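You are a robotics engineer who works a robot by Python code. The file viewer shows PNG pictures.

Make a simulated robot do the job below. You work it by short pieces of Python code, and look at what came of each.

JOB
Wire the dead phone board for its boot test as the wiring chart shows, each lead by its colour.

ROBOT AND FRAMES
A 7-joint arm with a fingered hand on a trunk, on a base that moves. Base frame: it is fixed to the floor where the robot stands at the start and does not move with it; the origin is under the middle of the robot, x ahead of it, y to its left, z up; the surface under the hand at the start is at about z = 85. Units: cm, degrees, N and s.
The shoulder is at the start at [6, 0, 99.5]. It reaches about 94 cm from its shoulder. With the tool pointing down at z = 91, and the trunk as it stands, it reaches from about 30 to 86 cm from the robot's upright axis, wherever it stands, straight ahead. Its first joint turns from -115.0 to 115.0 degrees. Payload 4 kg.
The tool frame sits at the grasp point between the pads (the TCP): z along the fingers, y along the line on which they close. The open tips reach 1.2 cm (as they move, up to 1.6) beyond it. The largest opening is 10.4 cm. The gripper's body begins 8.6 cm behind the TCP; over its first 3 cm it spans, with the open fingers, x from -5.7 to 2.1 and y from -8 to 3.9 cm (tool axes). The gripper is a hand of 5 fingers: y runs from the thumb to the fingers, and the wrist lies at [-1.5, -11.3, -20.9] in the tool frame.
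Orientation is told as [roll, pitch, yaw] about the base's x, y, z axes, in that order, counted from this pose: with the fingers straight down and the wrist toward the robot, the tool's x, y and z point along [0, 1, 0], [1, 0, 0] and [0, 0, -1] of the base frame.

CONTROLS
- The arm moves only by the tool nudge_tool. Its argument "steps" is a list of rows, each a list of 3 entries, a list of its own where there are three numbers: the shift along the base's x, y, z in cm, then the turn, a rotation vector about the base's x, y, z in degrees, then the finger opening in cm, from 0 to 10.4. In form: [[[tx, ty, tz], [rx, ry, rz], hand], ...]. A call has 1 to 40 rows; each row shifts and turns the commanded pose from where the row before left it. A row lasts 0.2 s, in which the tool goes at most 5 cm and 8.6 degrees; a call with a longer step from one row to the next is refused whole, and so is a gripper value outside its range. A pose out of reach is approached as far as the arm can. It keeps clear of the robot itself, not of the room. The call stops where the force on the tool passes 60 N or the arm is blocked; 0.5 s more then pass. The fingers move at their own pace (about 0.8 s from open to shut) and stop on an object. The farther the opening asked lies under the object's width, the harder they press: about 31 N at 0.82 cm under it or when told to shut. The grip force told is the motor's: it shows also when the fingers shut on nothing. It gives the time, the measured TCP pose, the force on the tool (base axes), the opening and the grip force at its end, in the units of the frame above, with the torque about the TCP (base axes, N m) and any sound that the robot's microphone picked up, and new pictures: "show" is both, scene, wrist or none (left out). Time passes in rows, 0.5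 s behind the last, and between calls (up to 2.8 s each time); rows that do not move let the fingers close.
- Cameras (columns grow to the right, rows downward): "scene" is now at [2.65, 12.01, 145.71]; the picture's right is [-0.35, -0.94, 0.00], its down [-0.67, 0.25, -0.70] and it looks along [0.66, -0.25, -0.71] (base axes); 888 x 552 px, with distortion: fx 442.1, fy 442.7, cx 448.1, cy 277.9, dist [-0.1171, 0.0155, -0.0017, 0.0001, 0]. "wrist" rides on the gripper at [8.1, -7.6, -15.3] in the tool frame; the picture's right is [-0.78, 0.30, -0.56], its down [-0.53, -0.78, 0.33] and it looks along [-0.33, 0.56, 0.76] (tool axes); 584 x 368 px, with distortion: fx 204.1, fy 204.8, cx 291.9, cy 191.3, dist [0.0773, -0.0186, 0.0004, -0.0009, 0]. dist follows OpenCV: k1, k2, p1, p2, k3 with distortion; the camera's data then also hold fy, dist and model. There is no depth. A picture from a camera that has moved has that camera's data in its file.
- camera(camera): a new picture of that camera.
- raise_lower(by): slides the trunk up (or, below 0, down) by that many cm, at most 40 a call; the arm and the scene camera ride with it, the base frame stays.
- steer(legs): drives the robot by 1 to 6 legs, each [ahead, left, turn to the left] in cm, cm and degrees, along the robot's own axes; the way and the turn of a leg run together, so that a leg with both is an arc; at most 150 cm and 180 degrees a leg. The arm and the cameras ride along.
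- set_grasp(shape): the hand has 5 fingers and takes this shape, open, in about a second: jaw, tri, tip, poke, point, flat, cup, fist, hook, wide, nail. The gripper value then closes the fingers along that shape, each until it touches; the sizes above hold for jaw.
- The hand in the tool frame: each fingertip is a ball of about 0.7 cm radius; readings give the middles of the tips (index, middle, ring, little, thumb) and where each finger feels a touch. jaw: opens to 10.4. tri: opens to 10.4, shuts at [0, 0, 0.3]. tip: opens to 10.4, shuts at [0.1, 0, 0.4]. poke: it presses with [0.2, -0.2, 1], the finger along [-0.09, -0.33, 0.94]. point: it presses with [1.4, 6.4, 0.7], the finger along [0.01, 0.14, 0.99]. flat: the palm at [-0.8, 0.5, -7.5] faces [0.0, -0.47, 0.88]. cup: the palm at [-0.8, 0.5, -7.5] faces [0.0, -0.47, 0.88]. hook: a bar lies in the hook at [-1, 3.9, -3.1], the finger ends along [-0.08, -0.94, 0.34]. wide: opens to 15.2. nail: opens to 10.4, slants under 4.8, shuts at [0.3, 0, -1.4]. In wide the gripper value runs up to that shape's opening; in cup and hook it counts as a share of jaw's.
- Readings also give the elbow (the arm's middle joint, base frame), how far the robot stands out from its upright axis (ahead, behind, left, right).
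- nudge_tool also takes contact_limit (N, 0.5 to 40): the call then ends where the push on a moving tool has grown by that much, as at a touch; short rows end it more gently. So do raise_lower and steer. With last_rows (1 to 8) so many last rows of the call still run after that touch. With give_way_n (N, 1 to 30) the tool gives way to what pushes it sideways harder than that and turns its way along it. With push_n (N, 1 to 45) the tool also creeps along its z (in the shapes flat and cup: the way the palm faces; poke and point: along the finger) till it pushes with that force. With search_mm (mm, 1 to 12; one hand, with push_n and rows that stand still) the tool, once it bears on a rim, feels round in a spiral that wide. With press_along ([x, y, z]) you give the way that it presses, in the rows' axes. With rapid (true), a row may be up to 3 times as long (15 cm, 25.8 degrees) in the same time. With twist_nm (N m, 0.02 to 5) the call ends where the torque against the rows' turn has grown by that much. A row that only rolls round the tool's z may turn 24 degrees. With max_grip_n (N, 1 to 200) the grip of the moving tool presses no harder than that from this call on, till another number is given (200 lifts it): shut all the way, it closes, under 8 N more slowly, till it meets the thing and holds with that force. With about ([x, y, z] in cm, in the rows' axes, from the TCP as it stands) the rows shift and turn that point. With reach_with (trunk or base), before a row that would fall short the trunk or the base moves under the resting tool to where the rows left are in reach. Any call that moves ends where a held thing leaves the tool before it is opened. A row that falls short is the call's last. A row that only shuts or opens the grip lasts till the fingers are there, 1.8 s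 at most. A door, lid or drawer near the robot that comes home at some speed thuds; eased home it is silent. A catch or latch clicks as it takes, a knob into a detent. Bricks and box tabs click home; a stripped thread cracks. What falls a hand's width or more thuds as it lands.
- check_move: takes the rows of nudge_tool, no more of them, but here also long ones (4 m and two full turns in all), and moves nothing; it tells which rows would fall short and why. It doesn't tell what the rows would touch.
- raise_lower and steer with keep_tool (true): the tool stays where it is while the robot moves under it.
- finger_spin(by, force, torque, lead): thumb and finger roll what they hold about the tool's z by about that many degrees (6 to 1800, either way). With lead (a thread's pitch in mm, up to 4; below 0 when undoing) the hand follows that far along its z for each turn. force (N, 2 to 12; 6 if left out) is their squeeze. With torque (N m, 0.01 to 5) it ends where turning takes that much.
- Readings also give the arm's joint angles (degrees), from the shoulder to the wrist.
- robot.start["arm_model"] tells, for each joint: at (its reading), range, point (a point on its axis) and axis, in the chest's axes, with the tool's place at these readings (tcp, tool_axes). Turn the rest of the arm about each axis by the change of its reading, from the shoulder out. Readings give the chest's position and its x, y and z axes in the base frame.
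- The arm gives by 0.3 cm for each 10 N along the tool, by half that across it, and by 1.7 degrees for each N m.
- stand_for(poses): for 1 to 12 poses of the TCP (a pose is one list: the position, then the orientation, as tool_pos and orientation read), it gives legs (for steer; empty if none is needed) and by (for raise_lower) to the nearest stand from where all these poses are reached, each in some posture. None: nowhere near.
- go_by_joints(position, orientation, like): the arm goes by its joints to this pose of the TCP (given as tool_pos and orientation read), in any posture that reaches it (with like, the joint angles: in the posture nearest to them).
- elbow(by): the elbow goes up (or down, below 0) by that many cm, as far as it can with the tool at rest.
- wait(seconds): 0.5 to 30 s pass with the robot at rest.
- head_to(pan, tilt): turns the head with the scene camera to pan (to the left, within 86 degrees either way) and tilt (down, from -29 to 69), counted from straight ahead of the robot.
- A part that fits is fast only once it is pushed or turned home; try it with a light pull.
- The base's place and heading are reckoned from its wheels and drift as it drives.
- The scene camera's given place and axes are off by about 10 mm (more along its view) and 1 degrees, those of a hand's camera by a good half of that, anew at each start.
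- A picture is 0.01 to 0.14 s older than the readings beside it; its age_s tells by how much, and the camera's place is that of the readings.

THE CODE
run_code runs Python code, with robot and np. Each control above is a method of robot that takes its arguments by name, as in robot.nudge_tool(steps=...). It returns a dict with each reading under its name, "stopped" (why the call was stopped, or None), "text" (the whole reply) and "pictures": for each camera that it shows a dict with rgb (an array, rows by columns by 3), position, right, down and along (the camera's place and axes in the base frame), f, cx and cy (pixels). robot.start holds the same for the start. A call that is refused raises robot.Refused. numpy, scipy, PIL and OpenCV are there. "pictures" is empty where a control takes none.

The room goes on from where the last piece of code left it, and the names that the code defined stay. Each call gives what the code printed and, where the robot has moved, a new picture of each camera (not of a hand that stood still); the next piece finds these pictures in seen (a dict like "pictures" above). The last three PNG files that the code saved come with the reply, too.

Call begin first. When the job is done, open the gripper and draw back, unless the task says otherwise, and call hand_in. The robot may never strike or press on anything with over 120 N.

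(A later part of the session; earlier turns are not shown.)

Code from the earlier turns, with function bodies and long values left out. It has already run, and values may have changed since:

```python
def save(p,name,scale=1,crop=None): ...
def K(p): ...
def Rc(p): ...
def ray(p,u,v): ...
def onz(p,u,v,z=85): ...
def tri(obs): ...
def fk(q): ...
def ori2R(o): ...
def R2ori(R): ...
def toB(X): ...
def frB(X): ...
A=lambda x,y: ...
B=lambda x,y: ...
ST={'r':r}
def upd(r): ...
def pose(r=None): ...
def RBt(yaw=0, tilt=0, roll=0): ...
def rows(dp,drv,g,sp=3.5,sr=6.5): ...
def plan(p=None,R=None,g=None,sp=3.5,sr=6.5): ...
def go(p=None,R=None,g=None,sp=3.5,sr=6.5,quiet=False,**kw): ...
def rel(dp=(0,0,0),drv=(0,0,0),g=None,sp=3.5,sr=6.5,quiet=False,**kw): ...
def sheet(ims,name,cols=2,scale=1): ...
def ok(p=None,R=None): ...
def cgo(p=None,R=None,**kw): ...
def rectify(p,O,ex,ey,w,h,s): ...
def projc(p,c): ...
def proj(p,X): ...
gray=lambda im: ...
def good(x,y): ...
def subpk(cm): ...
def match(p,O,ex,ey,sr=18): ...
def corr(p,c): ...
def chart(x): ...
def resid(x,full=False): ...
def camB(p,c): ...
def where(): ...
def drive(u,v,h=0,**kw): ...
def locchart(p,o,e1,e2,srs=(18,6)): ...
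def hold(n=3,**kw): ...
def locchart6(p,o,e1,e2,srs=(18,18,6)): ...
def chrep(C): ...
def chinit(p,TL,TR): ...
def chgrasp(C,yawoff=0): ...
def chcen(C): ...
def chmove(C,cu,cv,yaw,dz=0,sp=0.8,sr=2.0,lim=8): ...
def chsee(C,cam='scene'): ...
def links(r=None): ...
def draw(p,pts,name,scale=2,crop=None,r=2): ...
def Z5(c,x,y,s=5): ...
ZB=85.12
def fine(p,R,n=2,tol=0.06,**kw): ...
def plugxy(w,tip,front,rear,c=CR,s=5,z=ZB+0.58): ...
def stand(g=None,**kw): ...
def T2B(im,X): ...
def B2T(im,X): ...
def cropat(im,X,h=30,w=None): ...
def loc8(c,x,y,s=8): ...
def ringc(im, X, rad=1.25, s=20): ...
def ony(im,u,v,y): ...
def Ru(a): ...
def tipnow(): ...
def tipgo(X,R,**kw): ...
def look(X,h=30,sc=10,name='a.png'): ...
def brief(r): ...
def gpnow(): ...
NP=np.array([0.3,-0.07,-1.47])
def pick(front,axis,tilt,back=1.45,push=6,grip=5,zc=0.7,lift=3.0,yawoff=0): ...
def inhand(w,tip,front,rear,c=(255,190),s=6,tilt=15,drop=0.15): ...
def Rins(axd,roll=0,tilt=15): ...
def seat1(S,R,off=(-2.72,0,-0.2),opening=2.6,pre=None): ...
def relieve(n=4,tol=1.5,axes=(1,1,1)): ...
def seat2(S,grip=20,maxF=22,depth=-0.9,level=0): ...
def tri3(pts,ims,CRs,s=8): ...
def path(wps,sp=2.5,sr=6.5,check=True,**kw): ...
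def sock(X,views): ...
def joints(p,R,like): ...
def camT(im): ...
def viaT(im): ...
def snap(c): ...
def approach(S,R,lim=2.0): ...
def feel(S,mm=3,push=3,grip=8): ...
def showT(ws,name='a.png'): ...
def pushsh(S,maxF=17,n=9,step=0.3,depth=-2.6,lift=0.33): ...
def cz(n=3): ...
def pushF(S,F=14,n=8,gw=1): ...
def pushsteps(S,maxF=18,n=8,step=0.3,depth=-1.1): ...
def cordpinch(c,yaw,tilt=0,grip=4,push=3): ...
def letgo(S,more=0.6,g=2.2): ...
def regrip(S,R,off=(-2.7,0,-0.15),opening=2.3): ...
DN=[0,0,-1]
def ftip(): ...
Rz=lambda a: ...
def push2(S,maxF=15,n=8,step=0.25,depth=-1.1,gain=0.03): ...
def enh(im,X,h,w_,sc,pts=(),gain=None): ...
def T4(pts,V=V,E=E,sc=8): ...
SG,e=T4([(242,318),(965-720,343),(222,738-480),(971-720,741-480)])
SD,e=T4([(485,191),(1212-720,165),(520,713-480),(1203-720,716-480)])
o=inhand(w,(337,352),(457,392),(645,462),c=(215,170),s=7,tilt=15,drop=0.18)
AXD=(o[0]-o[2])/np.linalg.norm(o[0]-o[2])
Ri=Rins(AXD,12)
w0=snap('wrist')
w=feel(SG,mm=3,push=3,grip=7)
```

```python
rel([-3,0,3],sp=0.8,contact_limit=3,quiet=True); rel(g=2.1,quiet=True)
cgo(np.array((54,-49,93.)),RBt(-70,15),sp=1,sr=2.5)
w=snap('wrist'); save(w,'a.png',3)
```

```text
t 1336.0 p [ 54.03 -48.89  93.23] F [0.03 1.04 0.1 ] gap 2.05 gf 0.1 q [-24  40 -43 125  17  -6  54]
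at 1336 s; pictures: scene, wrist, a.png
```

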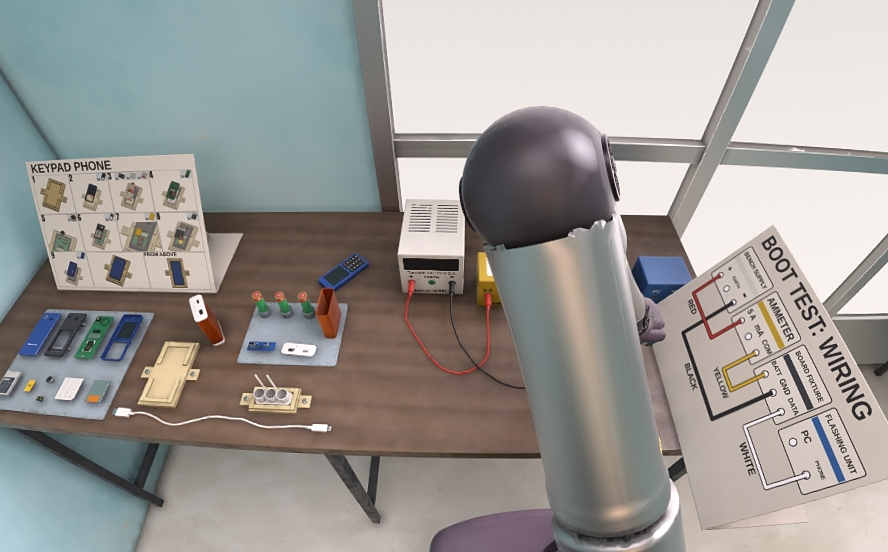

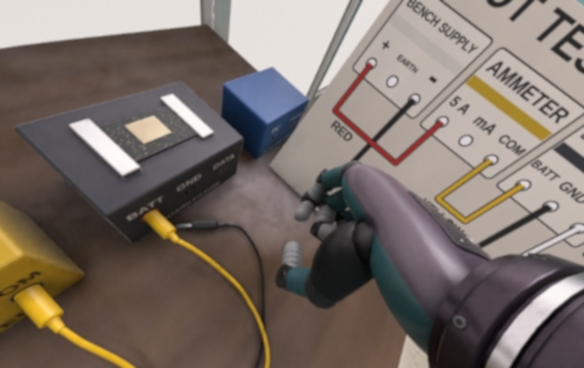

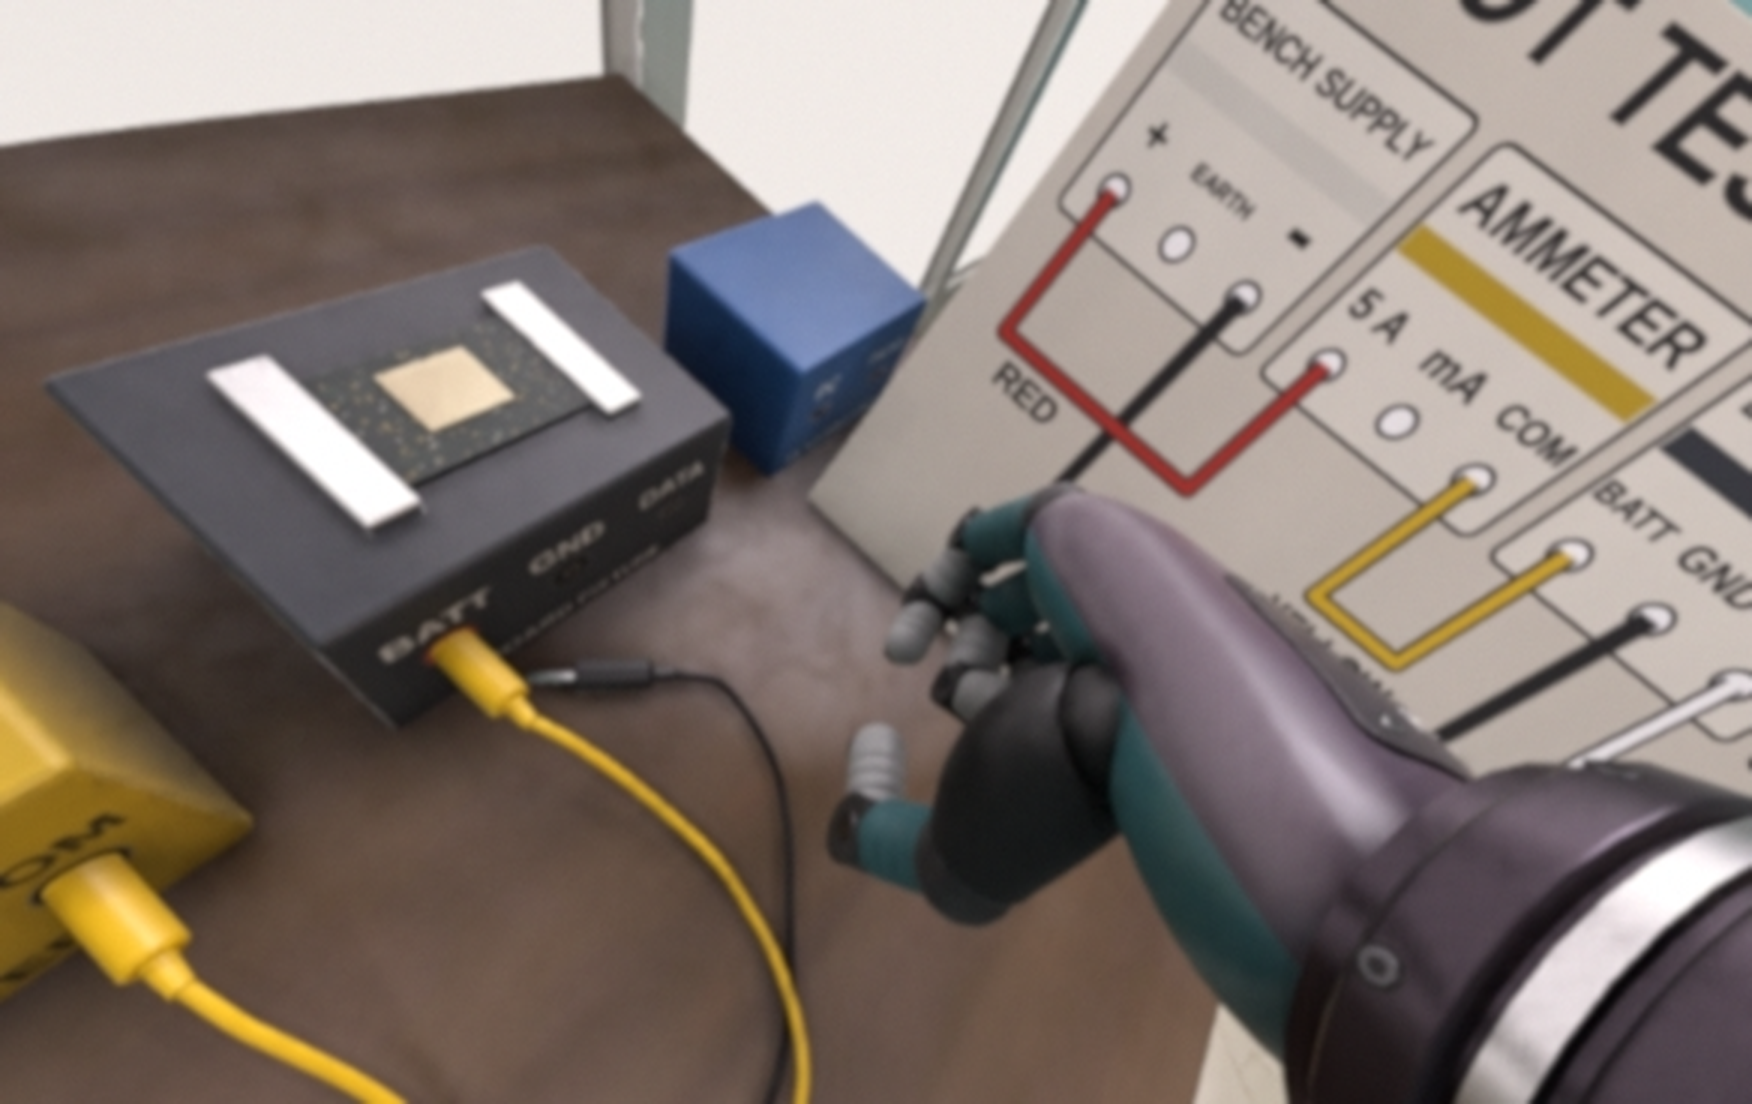

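```python
C=[onz(w,x/3,y/3,ZB+z) for x,y,z in [(527,680,.6),(577,676,.6),(650,672,.6),(715,682,.3),(750,720,.2),(775,770,.2),(787,830,.2),(790,900,.2),(810,495,0),(905,590,0),(720,860,.3),(785,970,.2)]]
for c in C: print(c)
c=(C[4]+C[5])/2; d=C[4]-C[5]; yaw=np.degrees(np.arctan2(d[1],d[0]))-90; print(c,yaw)
```

```text
[ 63.92 -44.04  85.72]
[ 62.87 -45.27  85.72]
[ 61.16 -47.17  85.72]
[ 59.11 -48.73  85.42]
[ 56.96 -48.6   85.32]
[ 54.82 -47.83  85.32]
[ 52.96 -46.5   85.32]
[ 51.29 -44.84  85.32]
[ 62.92 -59.53  85.12]
[ 55.82 -59.04  85.12]
[ 54.21 -44.16  85.42]
[ 50.02 -43.18  85.32]
[ 55.89 -48.22  85.32] -109.91967511163449
at 1336 s; pictures: none, as the robot has not moved
```

```python
rel(g=1.5,quiet=True)
w1,w2=cordpinch((56.3,-48.4),-100,4,grip=7)
r=rel((-5,-2,0),sp=0.6,push_n=3,press_along=DN); w3=snap('wrist')
r=rel((-4.5,-0.5,0),sp=0.6,push_n=3,press_along=DN); w4=snap('wrist')
sheet([draw(i,[],None,2,(120,100,420,340)) for i in (w2,w3,w4)],'a.png',3)
```

```text
t 1342.4 p [ 55.92 -48.42  84.17] F [-0.08  0.28  1.68] gap 1.59 gf 0.0 q [-37  73 -56 102  31  33  81]  touch: [[0.42, 1.44, -0.71], -, -, -, [-0.06, -1.36, -0.79]]
t 1344.2 p [ 55.96 -48.48  84.19] F [-0.1  -0.06  2.22] gap 0.05 gf 7.0 q [-37  73 -56 102  31  33  81]  touch: [[0.72, 0.82, -0.71], -, -, -, [-0.11, -0.4, -0.81]]
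t 1346.5 p [ 51.02 -50.54  84.24] F [ 1.36 -0.05  2.1 ] gap 0.03 gf 6.8 q [-35  70 -54 111  32  24  77]  touch: [[0.72, 0.65, -0.75], -, -, -, [-0.12, -0.38, -0.75]]
t 1348.7 p [ 46.46 -51.    84.22] F [ 2.69 -0.    3.1 ] gap 0.03 gf 6.8 q [-35  66 -52 119  33  17  74]  touch: [[0.7, 0.78, -0.66], -, -, -, [-0.12, -0.33, -0.81]]
at 1349 s; pictures: scene, wrist, a.png
```

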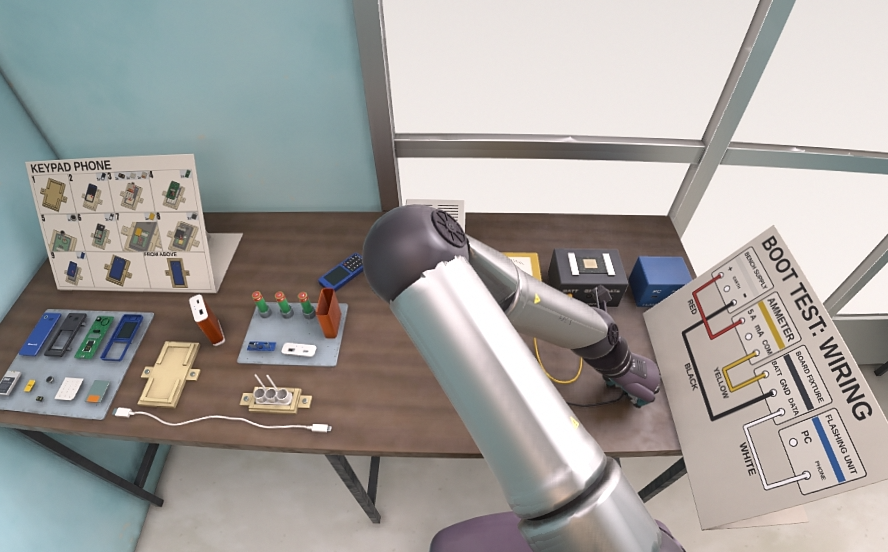

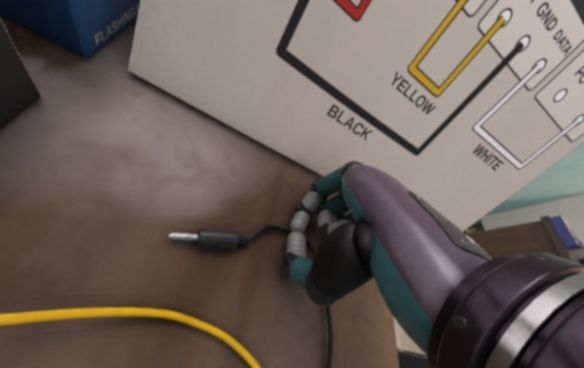

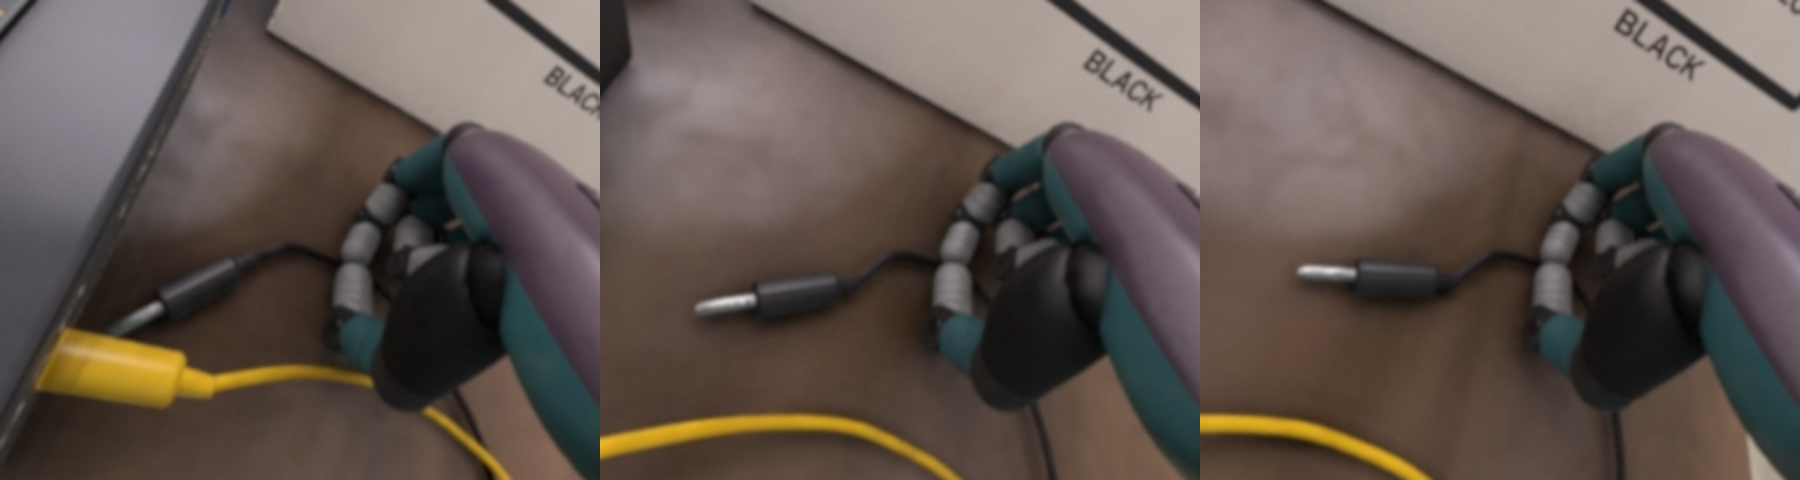

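```python
rel([0,0,0.2],g=2.1,quiet=True); rel([0,0,3],sp=0.8,quiet=True)
w=snap('wrist'); save(draw(w,[],None,5,(140,190,340,310)),'a.png')
```

```text
at 1351 s; pictures: scene, wrist, a.png
```

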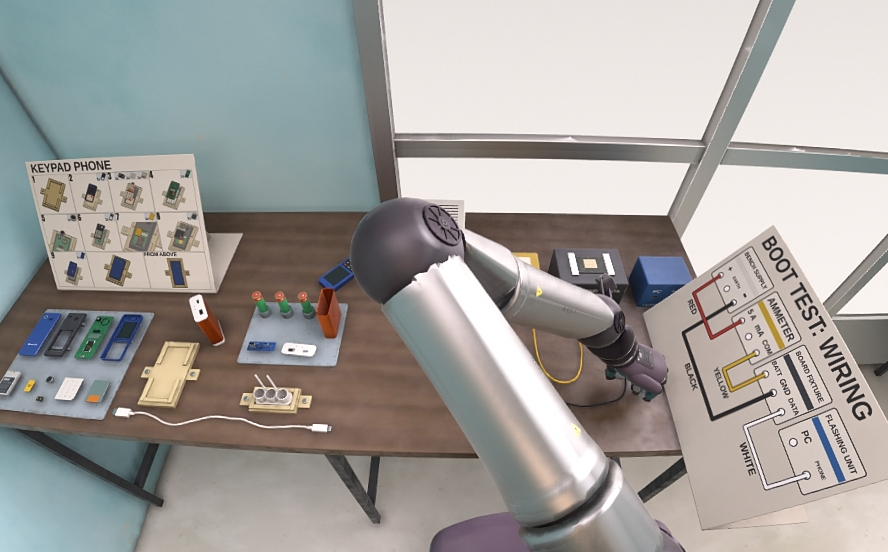

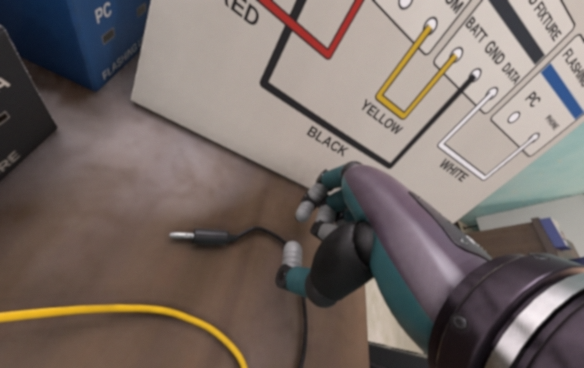

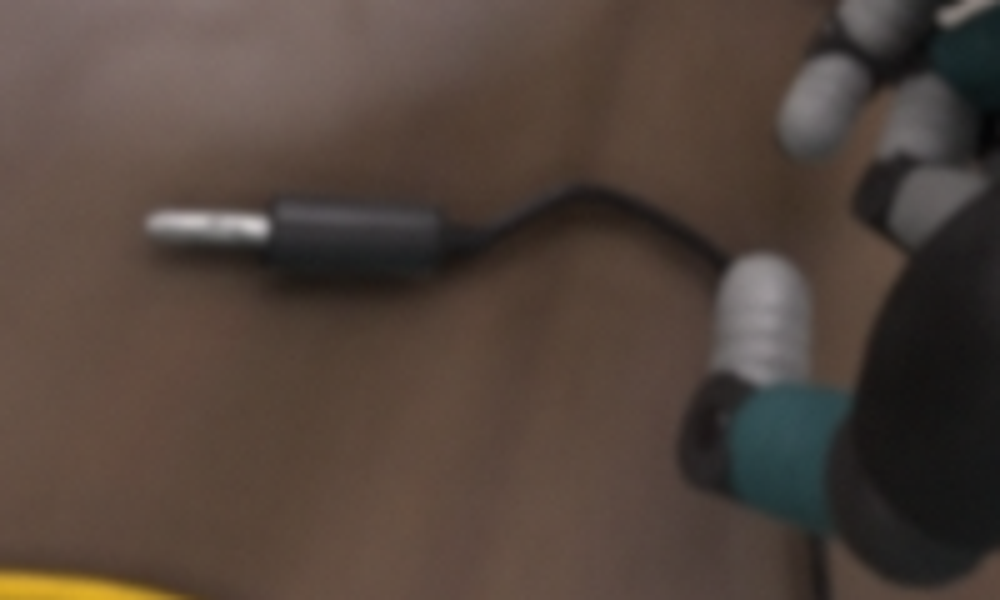

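```python
P=[onz(w,*Z5((140,190),*a,5),ZB+0.6) for a in [(146,226),(270,231),(438,240)]]; print(P)
ax=P[0]-P[2]; yaw=np.degrees(np.arctan2(ax[1],ax[0]))-90; print(yaw)
R=RBt(yaw,15); c=(P[1]+P[2])/2
cgo(c+[0,0,3.5]-R@NP,R,sp=1,sr=3,contact_limit=2.5)
W=pick(P[1],ax,tilt=15,push=5,lift=2.9)
```

```text
[array([ 55.86, -48.68,  85.72]), array([ 54.24, -49.05,  85.72]), array([ 51.68, -49.6 ,  85.72])]
-77.50762380166535
t 1355.6 p [ 53.09 -49.4   87.71] F [ 0.05 -0.19  0.8 ] gap 2.12 gf 0.0 q [-24  51 -40 123  24  -9  61] 
t 1358.7 p [ 53.03 -49.32  84.67] F [ 0.   0.  -0.4] gap 2.12 gf 0.0 q [-22  56 -37 122  25 -13  62] 
t 1360.9 p [ 52.87 -49.51  84.26] F [-0.39 -0.01  3.52] gap 2.17 gf 0.1 q [-22  57 -36 122  25 -13  63]  touch: [-, -, -, -, [-0.2, -1.99, -0.75]]
pinch pt err [-0.06 -0.1  -0.06]
t 1362.8 p [ 52.87 -49.54  84.23] F [-0.47  0.41  4.73] gap 0.71 gf 5.0 q [-22  57 -36 122  26 -13  63]  touch: [[0.22, 0.7, -1.09], -, -, -, [0.2, -0.82, -1.45]]
t 1363.9 p [ 52.84 -49.31  87.05] F [ 0.83 -0.4  -0.9 ] gap 0.75 gf 2.8 q [-24  53 -40 123  25 -10  61]  touch: [[0.31, 0.51, -1.31], -, -, -, [0.34, -0.66, -1.41]]
[0.21, 0.95, -1.42] [0.3, -1.23, -1.54]
at 1364 s; pictures: scene, wrist, a.png
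```

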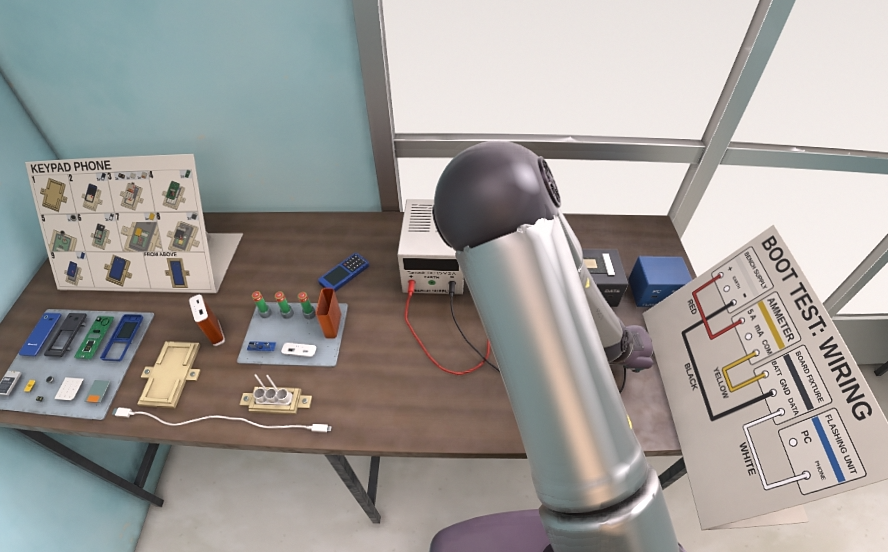

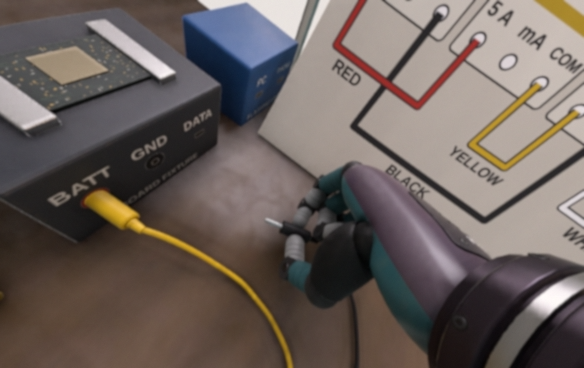

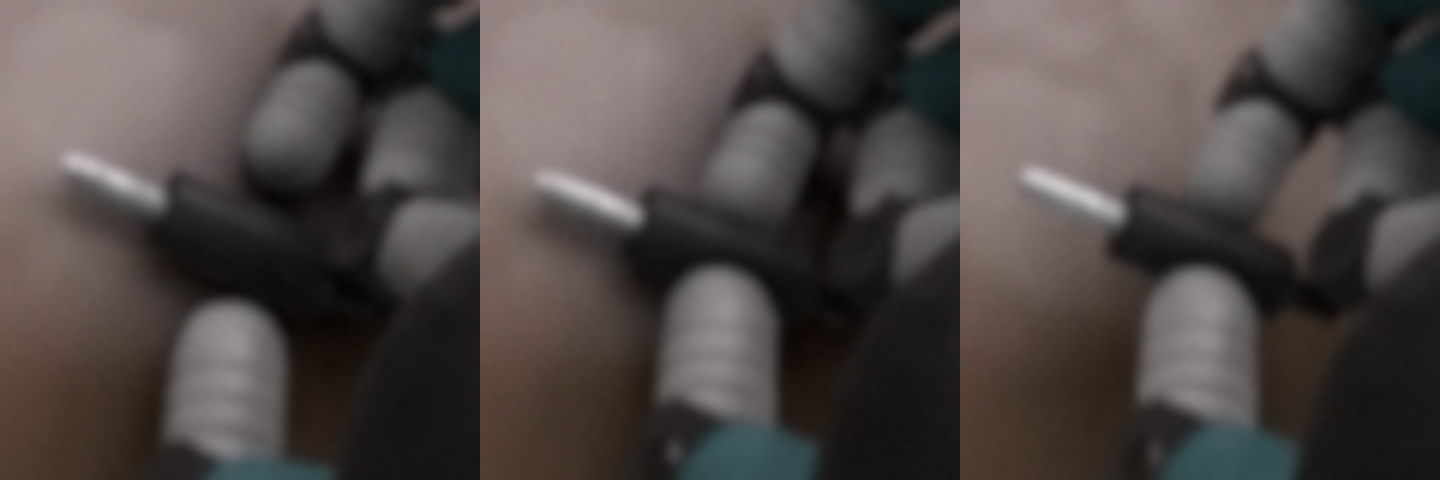

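```python
o=inhand(W[2],(58,175),(165,217),(328,280),tilt=15,drop=0.12)
TIP=o[0]; AXD=(o[0]-o[2])/np.linalg.norm(o[0]-o[2]); print(AXD)
e1=enh(W[2],SG,16,20,12,[SG],gain=4)
Ri=Rins(AXD,8)
tipgo(SG+[-6,0,0.1],Ri,sp=0.5,sr=1.5,contact_limit=2.5); wa=snap('wrist')
e2=enh(wa,SG,16,20,12,[SG],gain=4)
tipgo(SG+[-2,0,0],Ri,sp=0.4,sr=2,contact_limit=2.5)
w=snap('wrist'); 
sheet([draw(i,[],None,6,(255,190,335,270)) for i in (W[2],wa,w)],'a.png',3); sheet([e1[0],e2[0]],'b.png',2); print(tipnow()-SG)
```

```text
level-plane [array([ 3.26, -0.16, -0.55]), array([ 1.64, -0.07, -0.99]), array([-0.92,  0.09, -1.67])] 1.6806981150914566 2.6603051757107465
y-plane [array([ 3.22, -0.1 , -0.42]), array([ 1.66, -0.1 , -1.04]), array([-0.69, -0.1 , -2.02])]
[ 0.96 -0.06  0.26]
t 1367.1 p [ 56.27 -47.07  87.25] F [-0.55 -0.25  0.2 ] gap 0.75 gf 3.4 q [-31  57 -48 113  34  14  70]  touch: [[0.28, 0.51, -1.3], -, -, -, [0.33, -0.65, -1.4]]
t 1369.5 p [ 60.32 -46.7   87.57] F [-0.55 -0.25 -1.3 ] gap 0.75 gf 2.5 q [-31  60 -50 105  34  20  73]  touch: [[0.32, 0.53, -1.26], -, -, -, [0.28, -0.66, -1.4]]
[-1.93  0.17  0.19]
at 1369 s; pictures: scene, wrist, a.png, b.png
```

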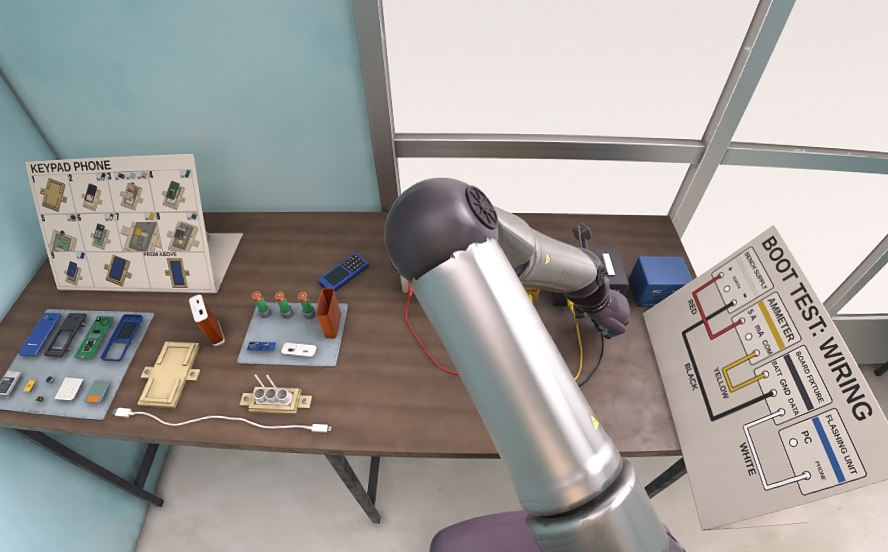

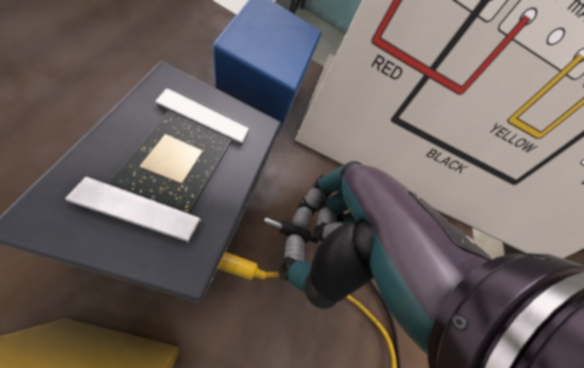

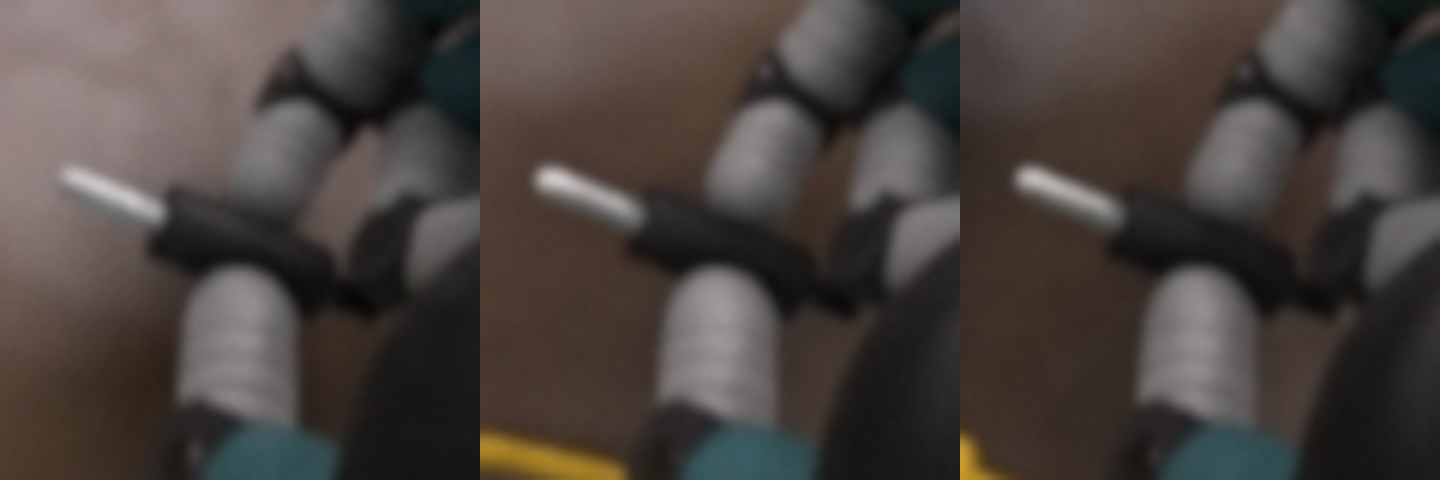

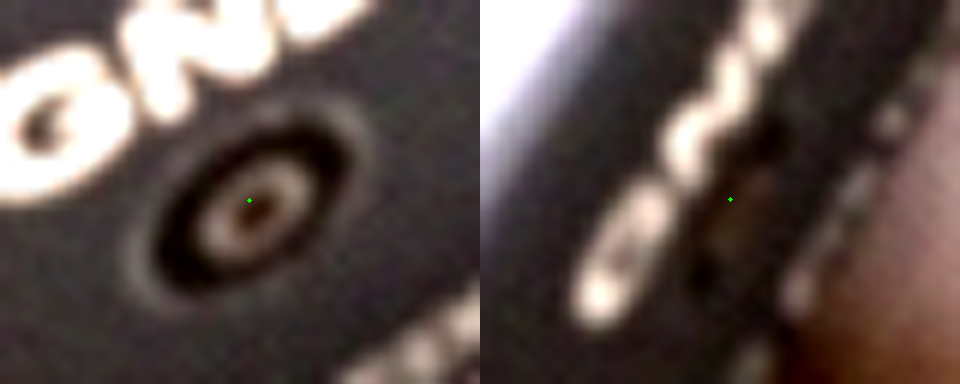

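```python
SG=SG+[-0.03,0,-0.05]
TIP=TIP+[0.03,-0.03,0]
w=approach(SG,Ri)
save(draw(w,[SG,tipnow()],None,7,(225,180,335,290)),'a.png')
```

```text
pre [-0.76 -0.08  0.03]
t 1373.9 p [ 62.71 -46.98  87.31] F [-1.64 -0.85 -0.7 ] gap 0.76 gf 3.3 q [-30  63 -50 100  34  23  74]  touch: [[0.28, 0.46, -1.35], -, -, -, [0.28, -0.71, -1.41]]
tip [ 0.51 -0.09 -0.  ]
at 1374 s; pictures: scene, wrist, a.png
```

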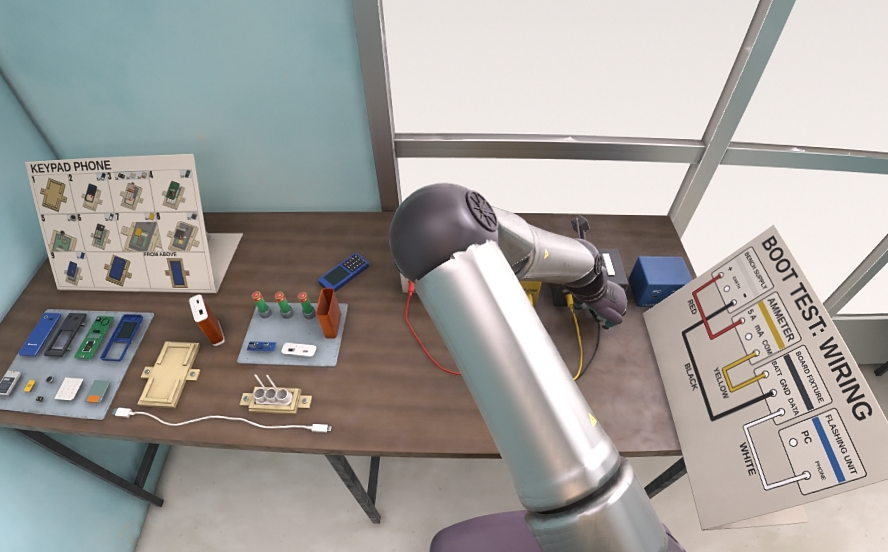

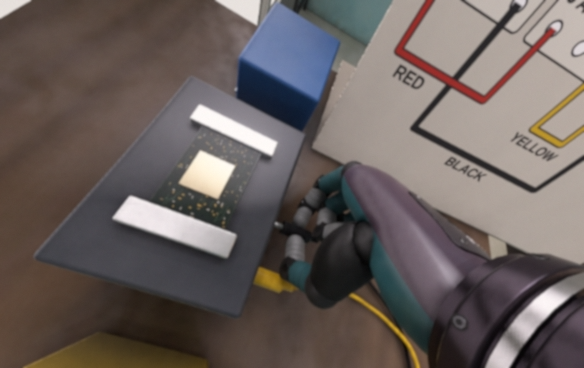

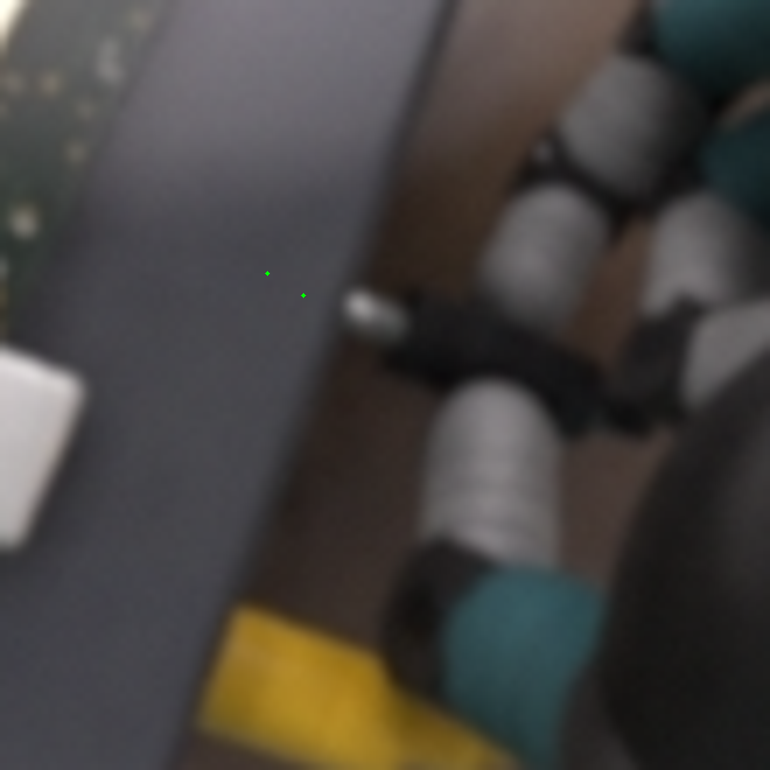

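```python
letgo(SG,more=0.4)
wc=snap('wrist'); save(draw(wc,[SG],None,7,cropat(wc,SG+[-1.5,0,0],45)),'b.png')
```

```text
t 1375.3 p [ 63.02 -46.97  87.2 ] F [-3.76 -0.28  0.5 ] gap 0.7 gf 5.3 q [-30  63 -50  99  34  23  74]  touch: [[0.38, 0.39, -1.29], -, -, -, [0.31, -0.69, -1.42]]
tip [ 0.83 -0.08 -0.11]
at 1379 s; pictures: scene, wrist, b.png
```

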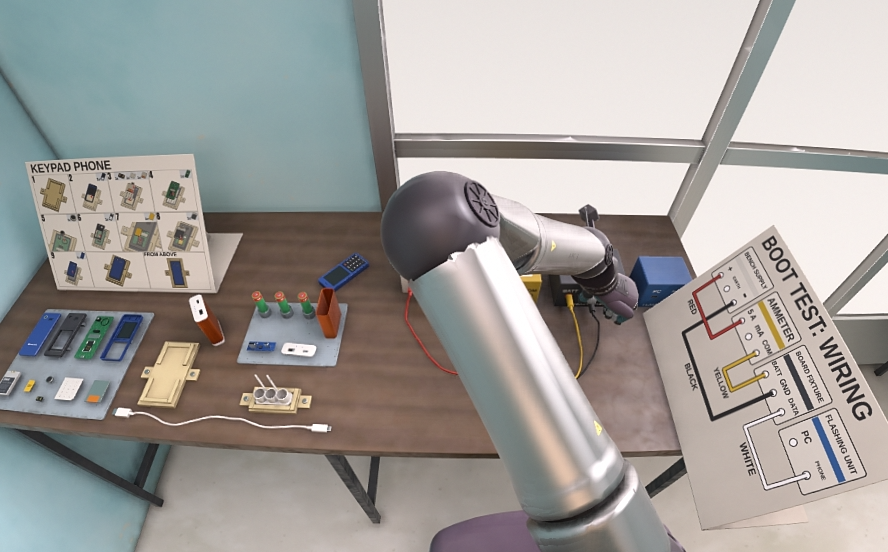

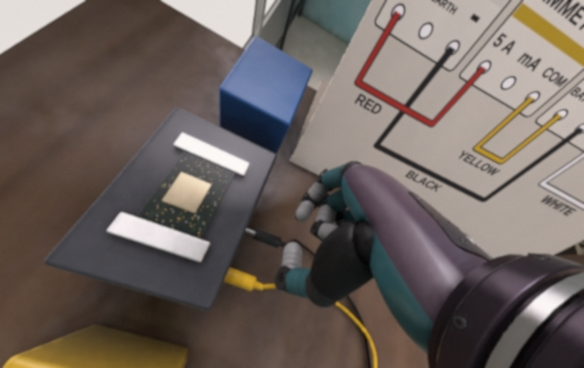

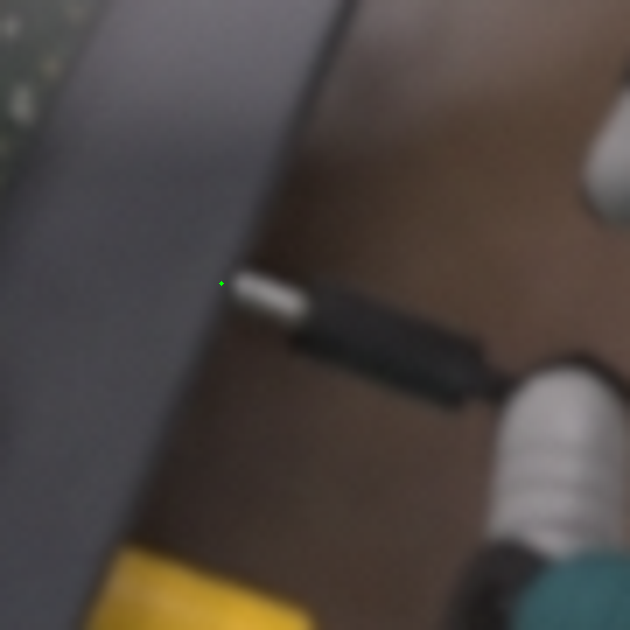

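```python
Ry=Rz(-11)@Ru(5)@RBt(-90,22)
w=regrip(SG,Ry,off=(-2.9,0.05,-0.15))
```

```text
t 1384.5 p [ 60.49 -47.08  95.74] F [ 0.    0.1  -0.18] gap 2.14 gf 0.0 q [-43  58 -64 108  32  26  84] 
t 1388.1 p [ 62.15 -47.1   88.88] F [-0.41  1.13  0.2 ] gap 2.14 gf 0.0 q [-38  66 -57 103  36  22  86] 
t 1388.4 p [ 62.14 -47.13  88.83] F [-0.    0.25  0.04] gap 2.14 gf 0.1 q [-38  66 -57 103  36  22  86] 
[-2.88  0.01 -0.14] elbow [ 37.37 -13.51 129.04]
at 1388 s; pictures: scene, wrist, a.png
```

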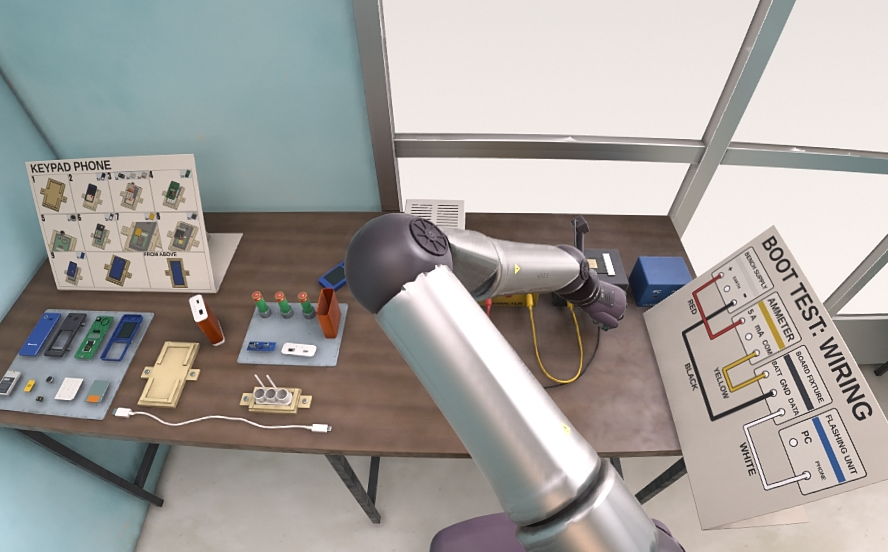

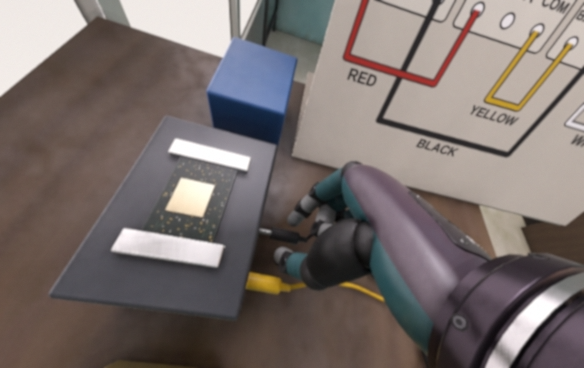

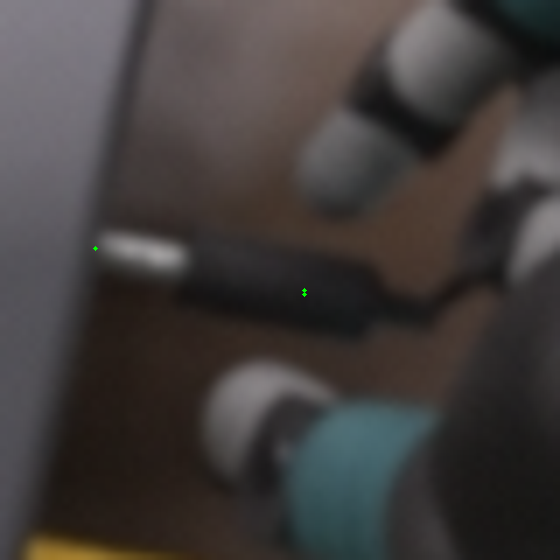

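```python
rel([0.1,0,0],quiet=True)
rel(g=0,max_grip_n=17); cz(2); rel([0.05,0,0.1])
ok_=push2(SG,n=10,depth=-1.1,maxF=17); print(ok_)
```

```text
t 1390.4 p [ 62.19 -47.11  88.98] F [-0.25 -0.05 -0.26] gap 0.64 gf 16.9 q [-38  66 -57 103  36  22  86]  touch: [[0.14, 0.55, 0.36], -, -, -, [0.11, -0.54, 0.32]]
touch [[-0.010000000000000002, 0.505, 0.32499999999999996], [0.09, -0.705, 0.29500000000000004]] tips [[0.12, 0.94, 0.39], [0.0, -1.1, 0.42]] gap 0.68 gf 17.1
t 1391.8 p [ 62.25 -47.17  89.09] F [-2.14 -1.3  -0.3 ] gap 0.68 gf 17.4 q [-38  66 -57 103  36  22  86]  touch: [[0.14, 0.66, 0.41], -, -, -, [0.1, -0.58, 0.36]]
    [-2.58 -0.01  0.06] [-4.14  1.14  0.08] 0.65 
    [-2.22  0.16  0.19] [-3.97  0.59 -0.29] 0.56 
    [-2.24  0.12  0.13] [-6.32  0.39  0.76] 0.56 
    [-1.98  0.27  0.14] [-7.94  1.07  0.97] 0.58 
    [-1.98  0.26  0.2 ] [-10.92   1.87   1.87] 0.58 
    [-1.49  0.16  0.1 ] [-8.11  0.86  0.17] 0.6 
['heard: snaptime_s: 1399.6']
t 1401.5 p [ 63.24 -46.83  89.17] F [3.03 0.29 0.2 ] gap 0.61 gf 17.5 q [-38  67 -57 101  36  24  87]  touch: [[0.1, 0.6, 0.36], -, -, -, [0.14, -0.58, 0.38]]
eased [-1.77  0.31  0.2 ]
True
at 1401 s; pictures: scene, wrist, b.png
```

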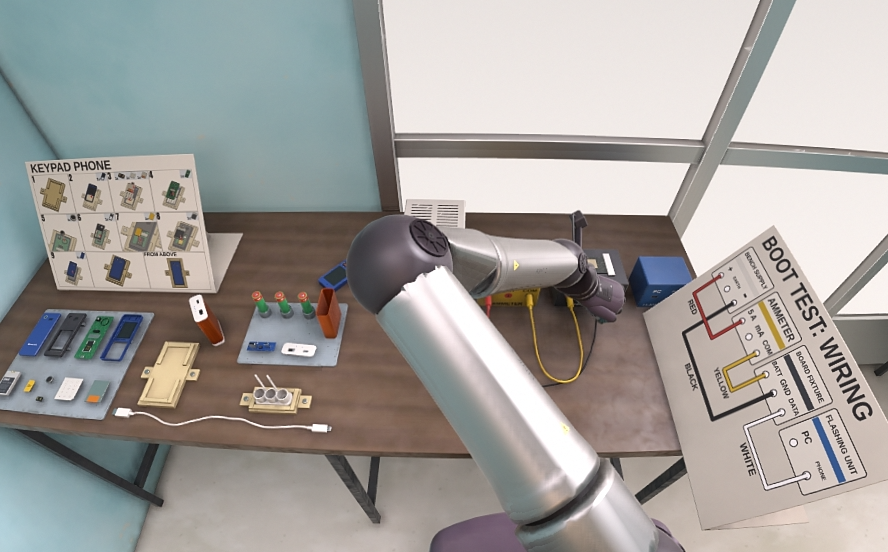

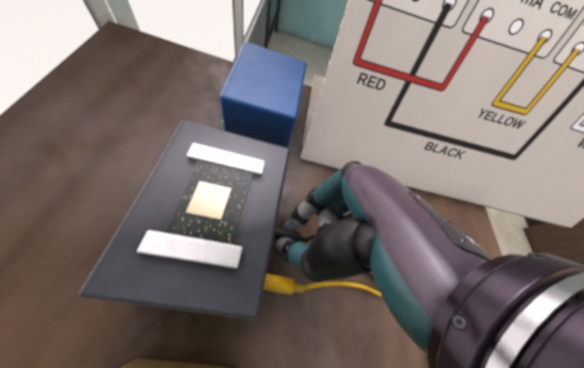

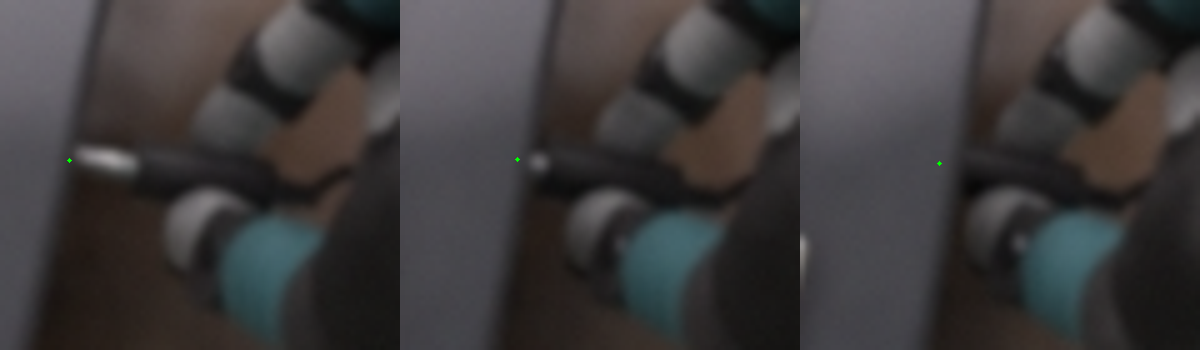

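```python
rel(g=2.4,quiet=True); hold(2)
p,R=pose(); go(p-R[:,2]*4+[-2.5,0,0],sp=0.7,contact_limit=3,quiet=True)
cgo(np.array((54,-52,89.)),RBt(-75,22),sp=1,sr=2.5,contact_limit=3); d1=snap('wrist')
cgo(np.array((55,-52,88.5)),RBt(-45,25),sp=1,sr=2.5,contact_limit=3); d2=snap('wrist')
cgo(np.array((52,-50,88.5)),RBt(-85,20),sp=1,sr=2.5,contact_limit=3); d3=snap('wrist')
E=[enh(i,SD,16,22,12,gain=4) for i in (d1,d2,d3)]
sheet([e[0] for e in E],'a.png',3); print([e[1] for e in E]); save(d1,'b.png',2)
```

```text
t 1404.2 p [ 63.23 -46.85  89.16] F [-0.03  0.28  0.17] gap 2.32 gf 0.1 q [-38  67 -57 101  36  24  87] 
t 1410.5 p [ 54.06 -51.89  88.78] F [0.17 0.15 0.2 ] gap 2.32 gf 0.1 q [-12  47 -33 125  14 -20  63] 
t 1414.3 p [ 55.09 -51.94  88.67] F [ 0.19  0.05 -0.6 ] gap 2.32 gf 0.1 q [ 19  44 -16 122 -33 -34  64] 
t 1418.3 p [ 51.93 -50.12  88.5 ] F [ 0.04 -0.92 -0.1 ] gap 2.32 gf 0.2 q [-25  51 -40 126  33 -12  61] 
[(173, 158, 217, 190), (224, 142, 268, 174), (149, 143, 193, 175)]
at 1418 s; pictures: scene, wrist, a.png, b.png
```

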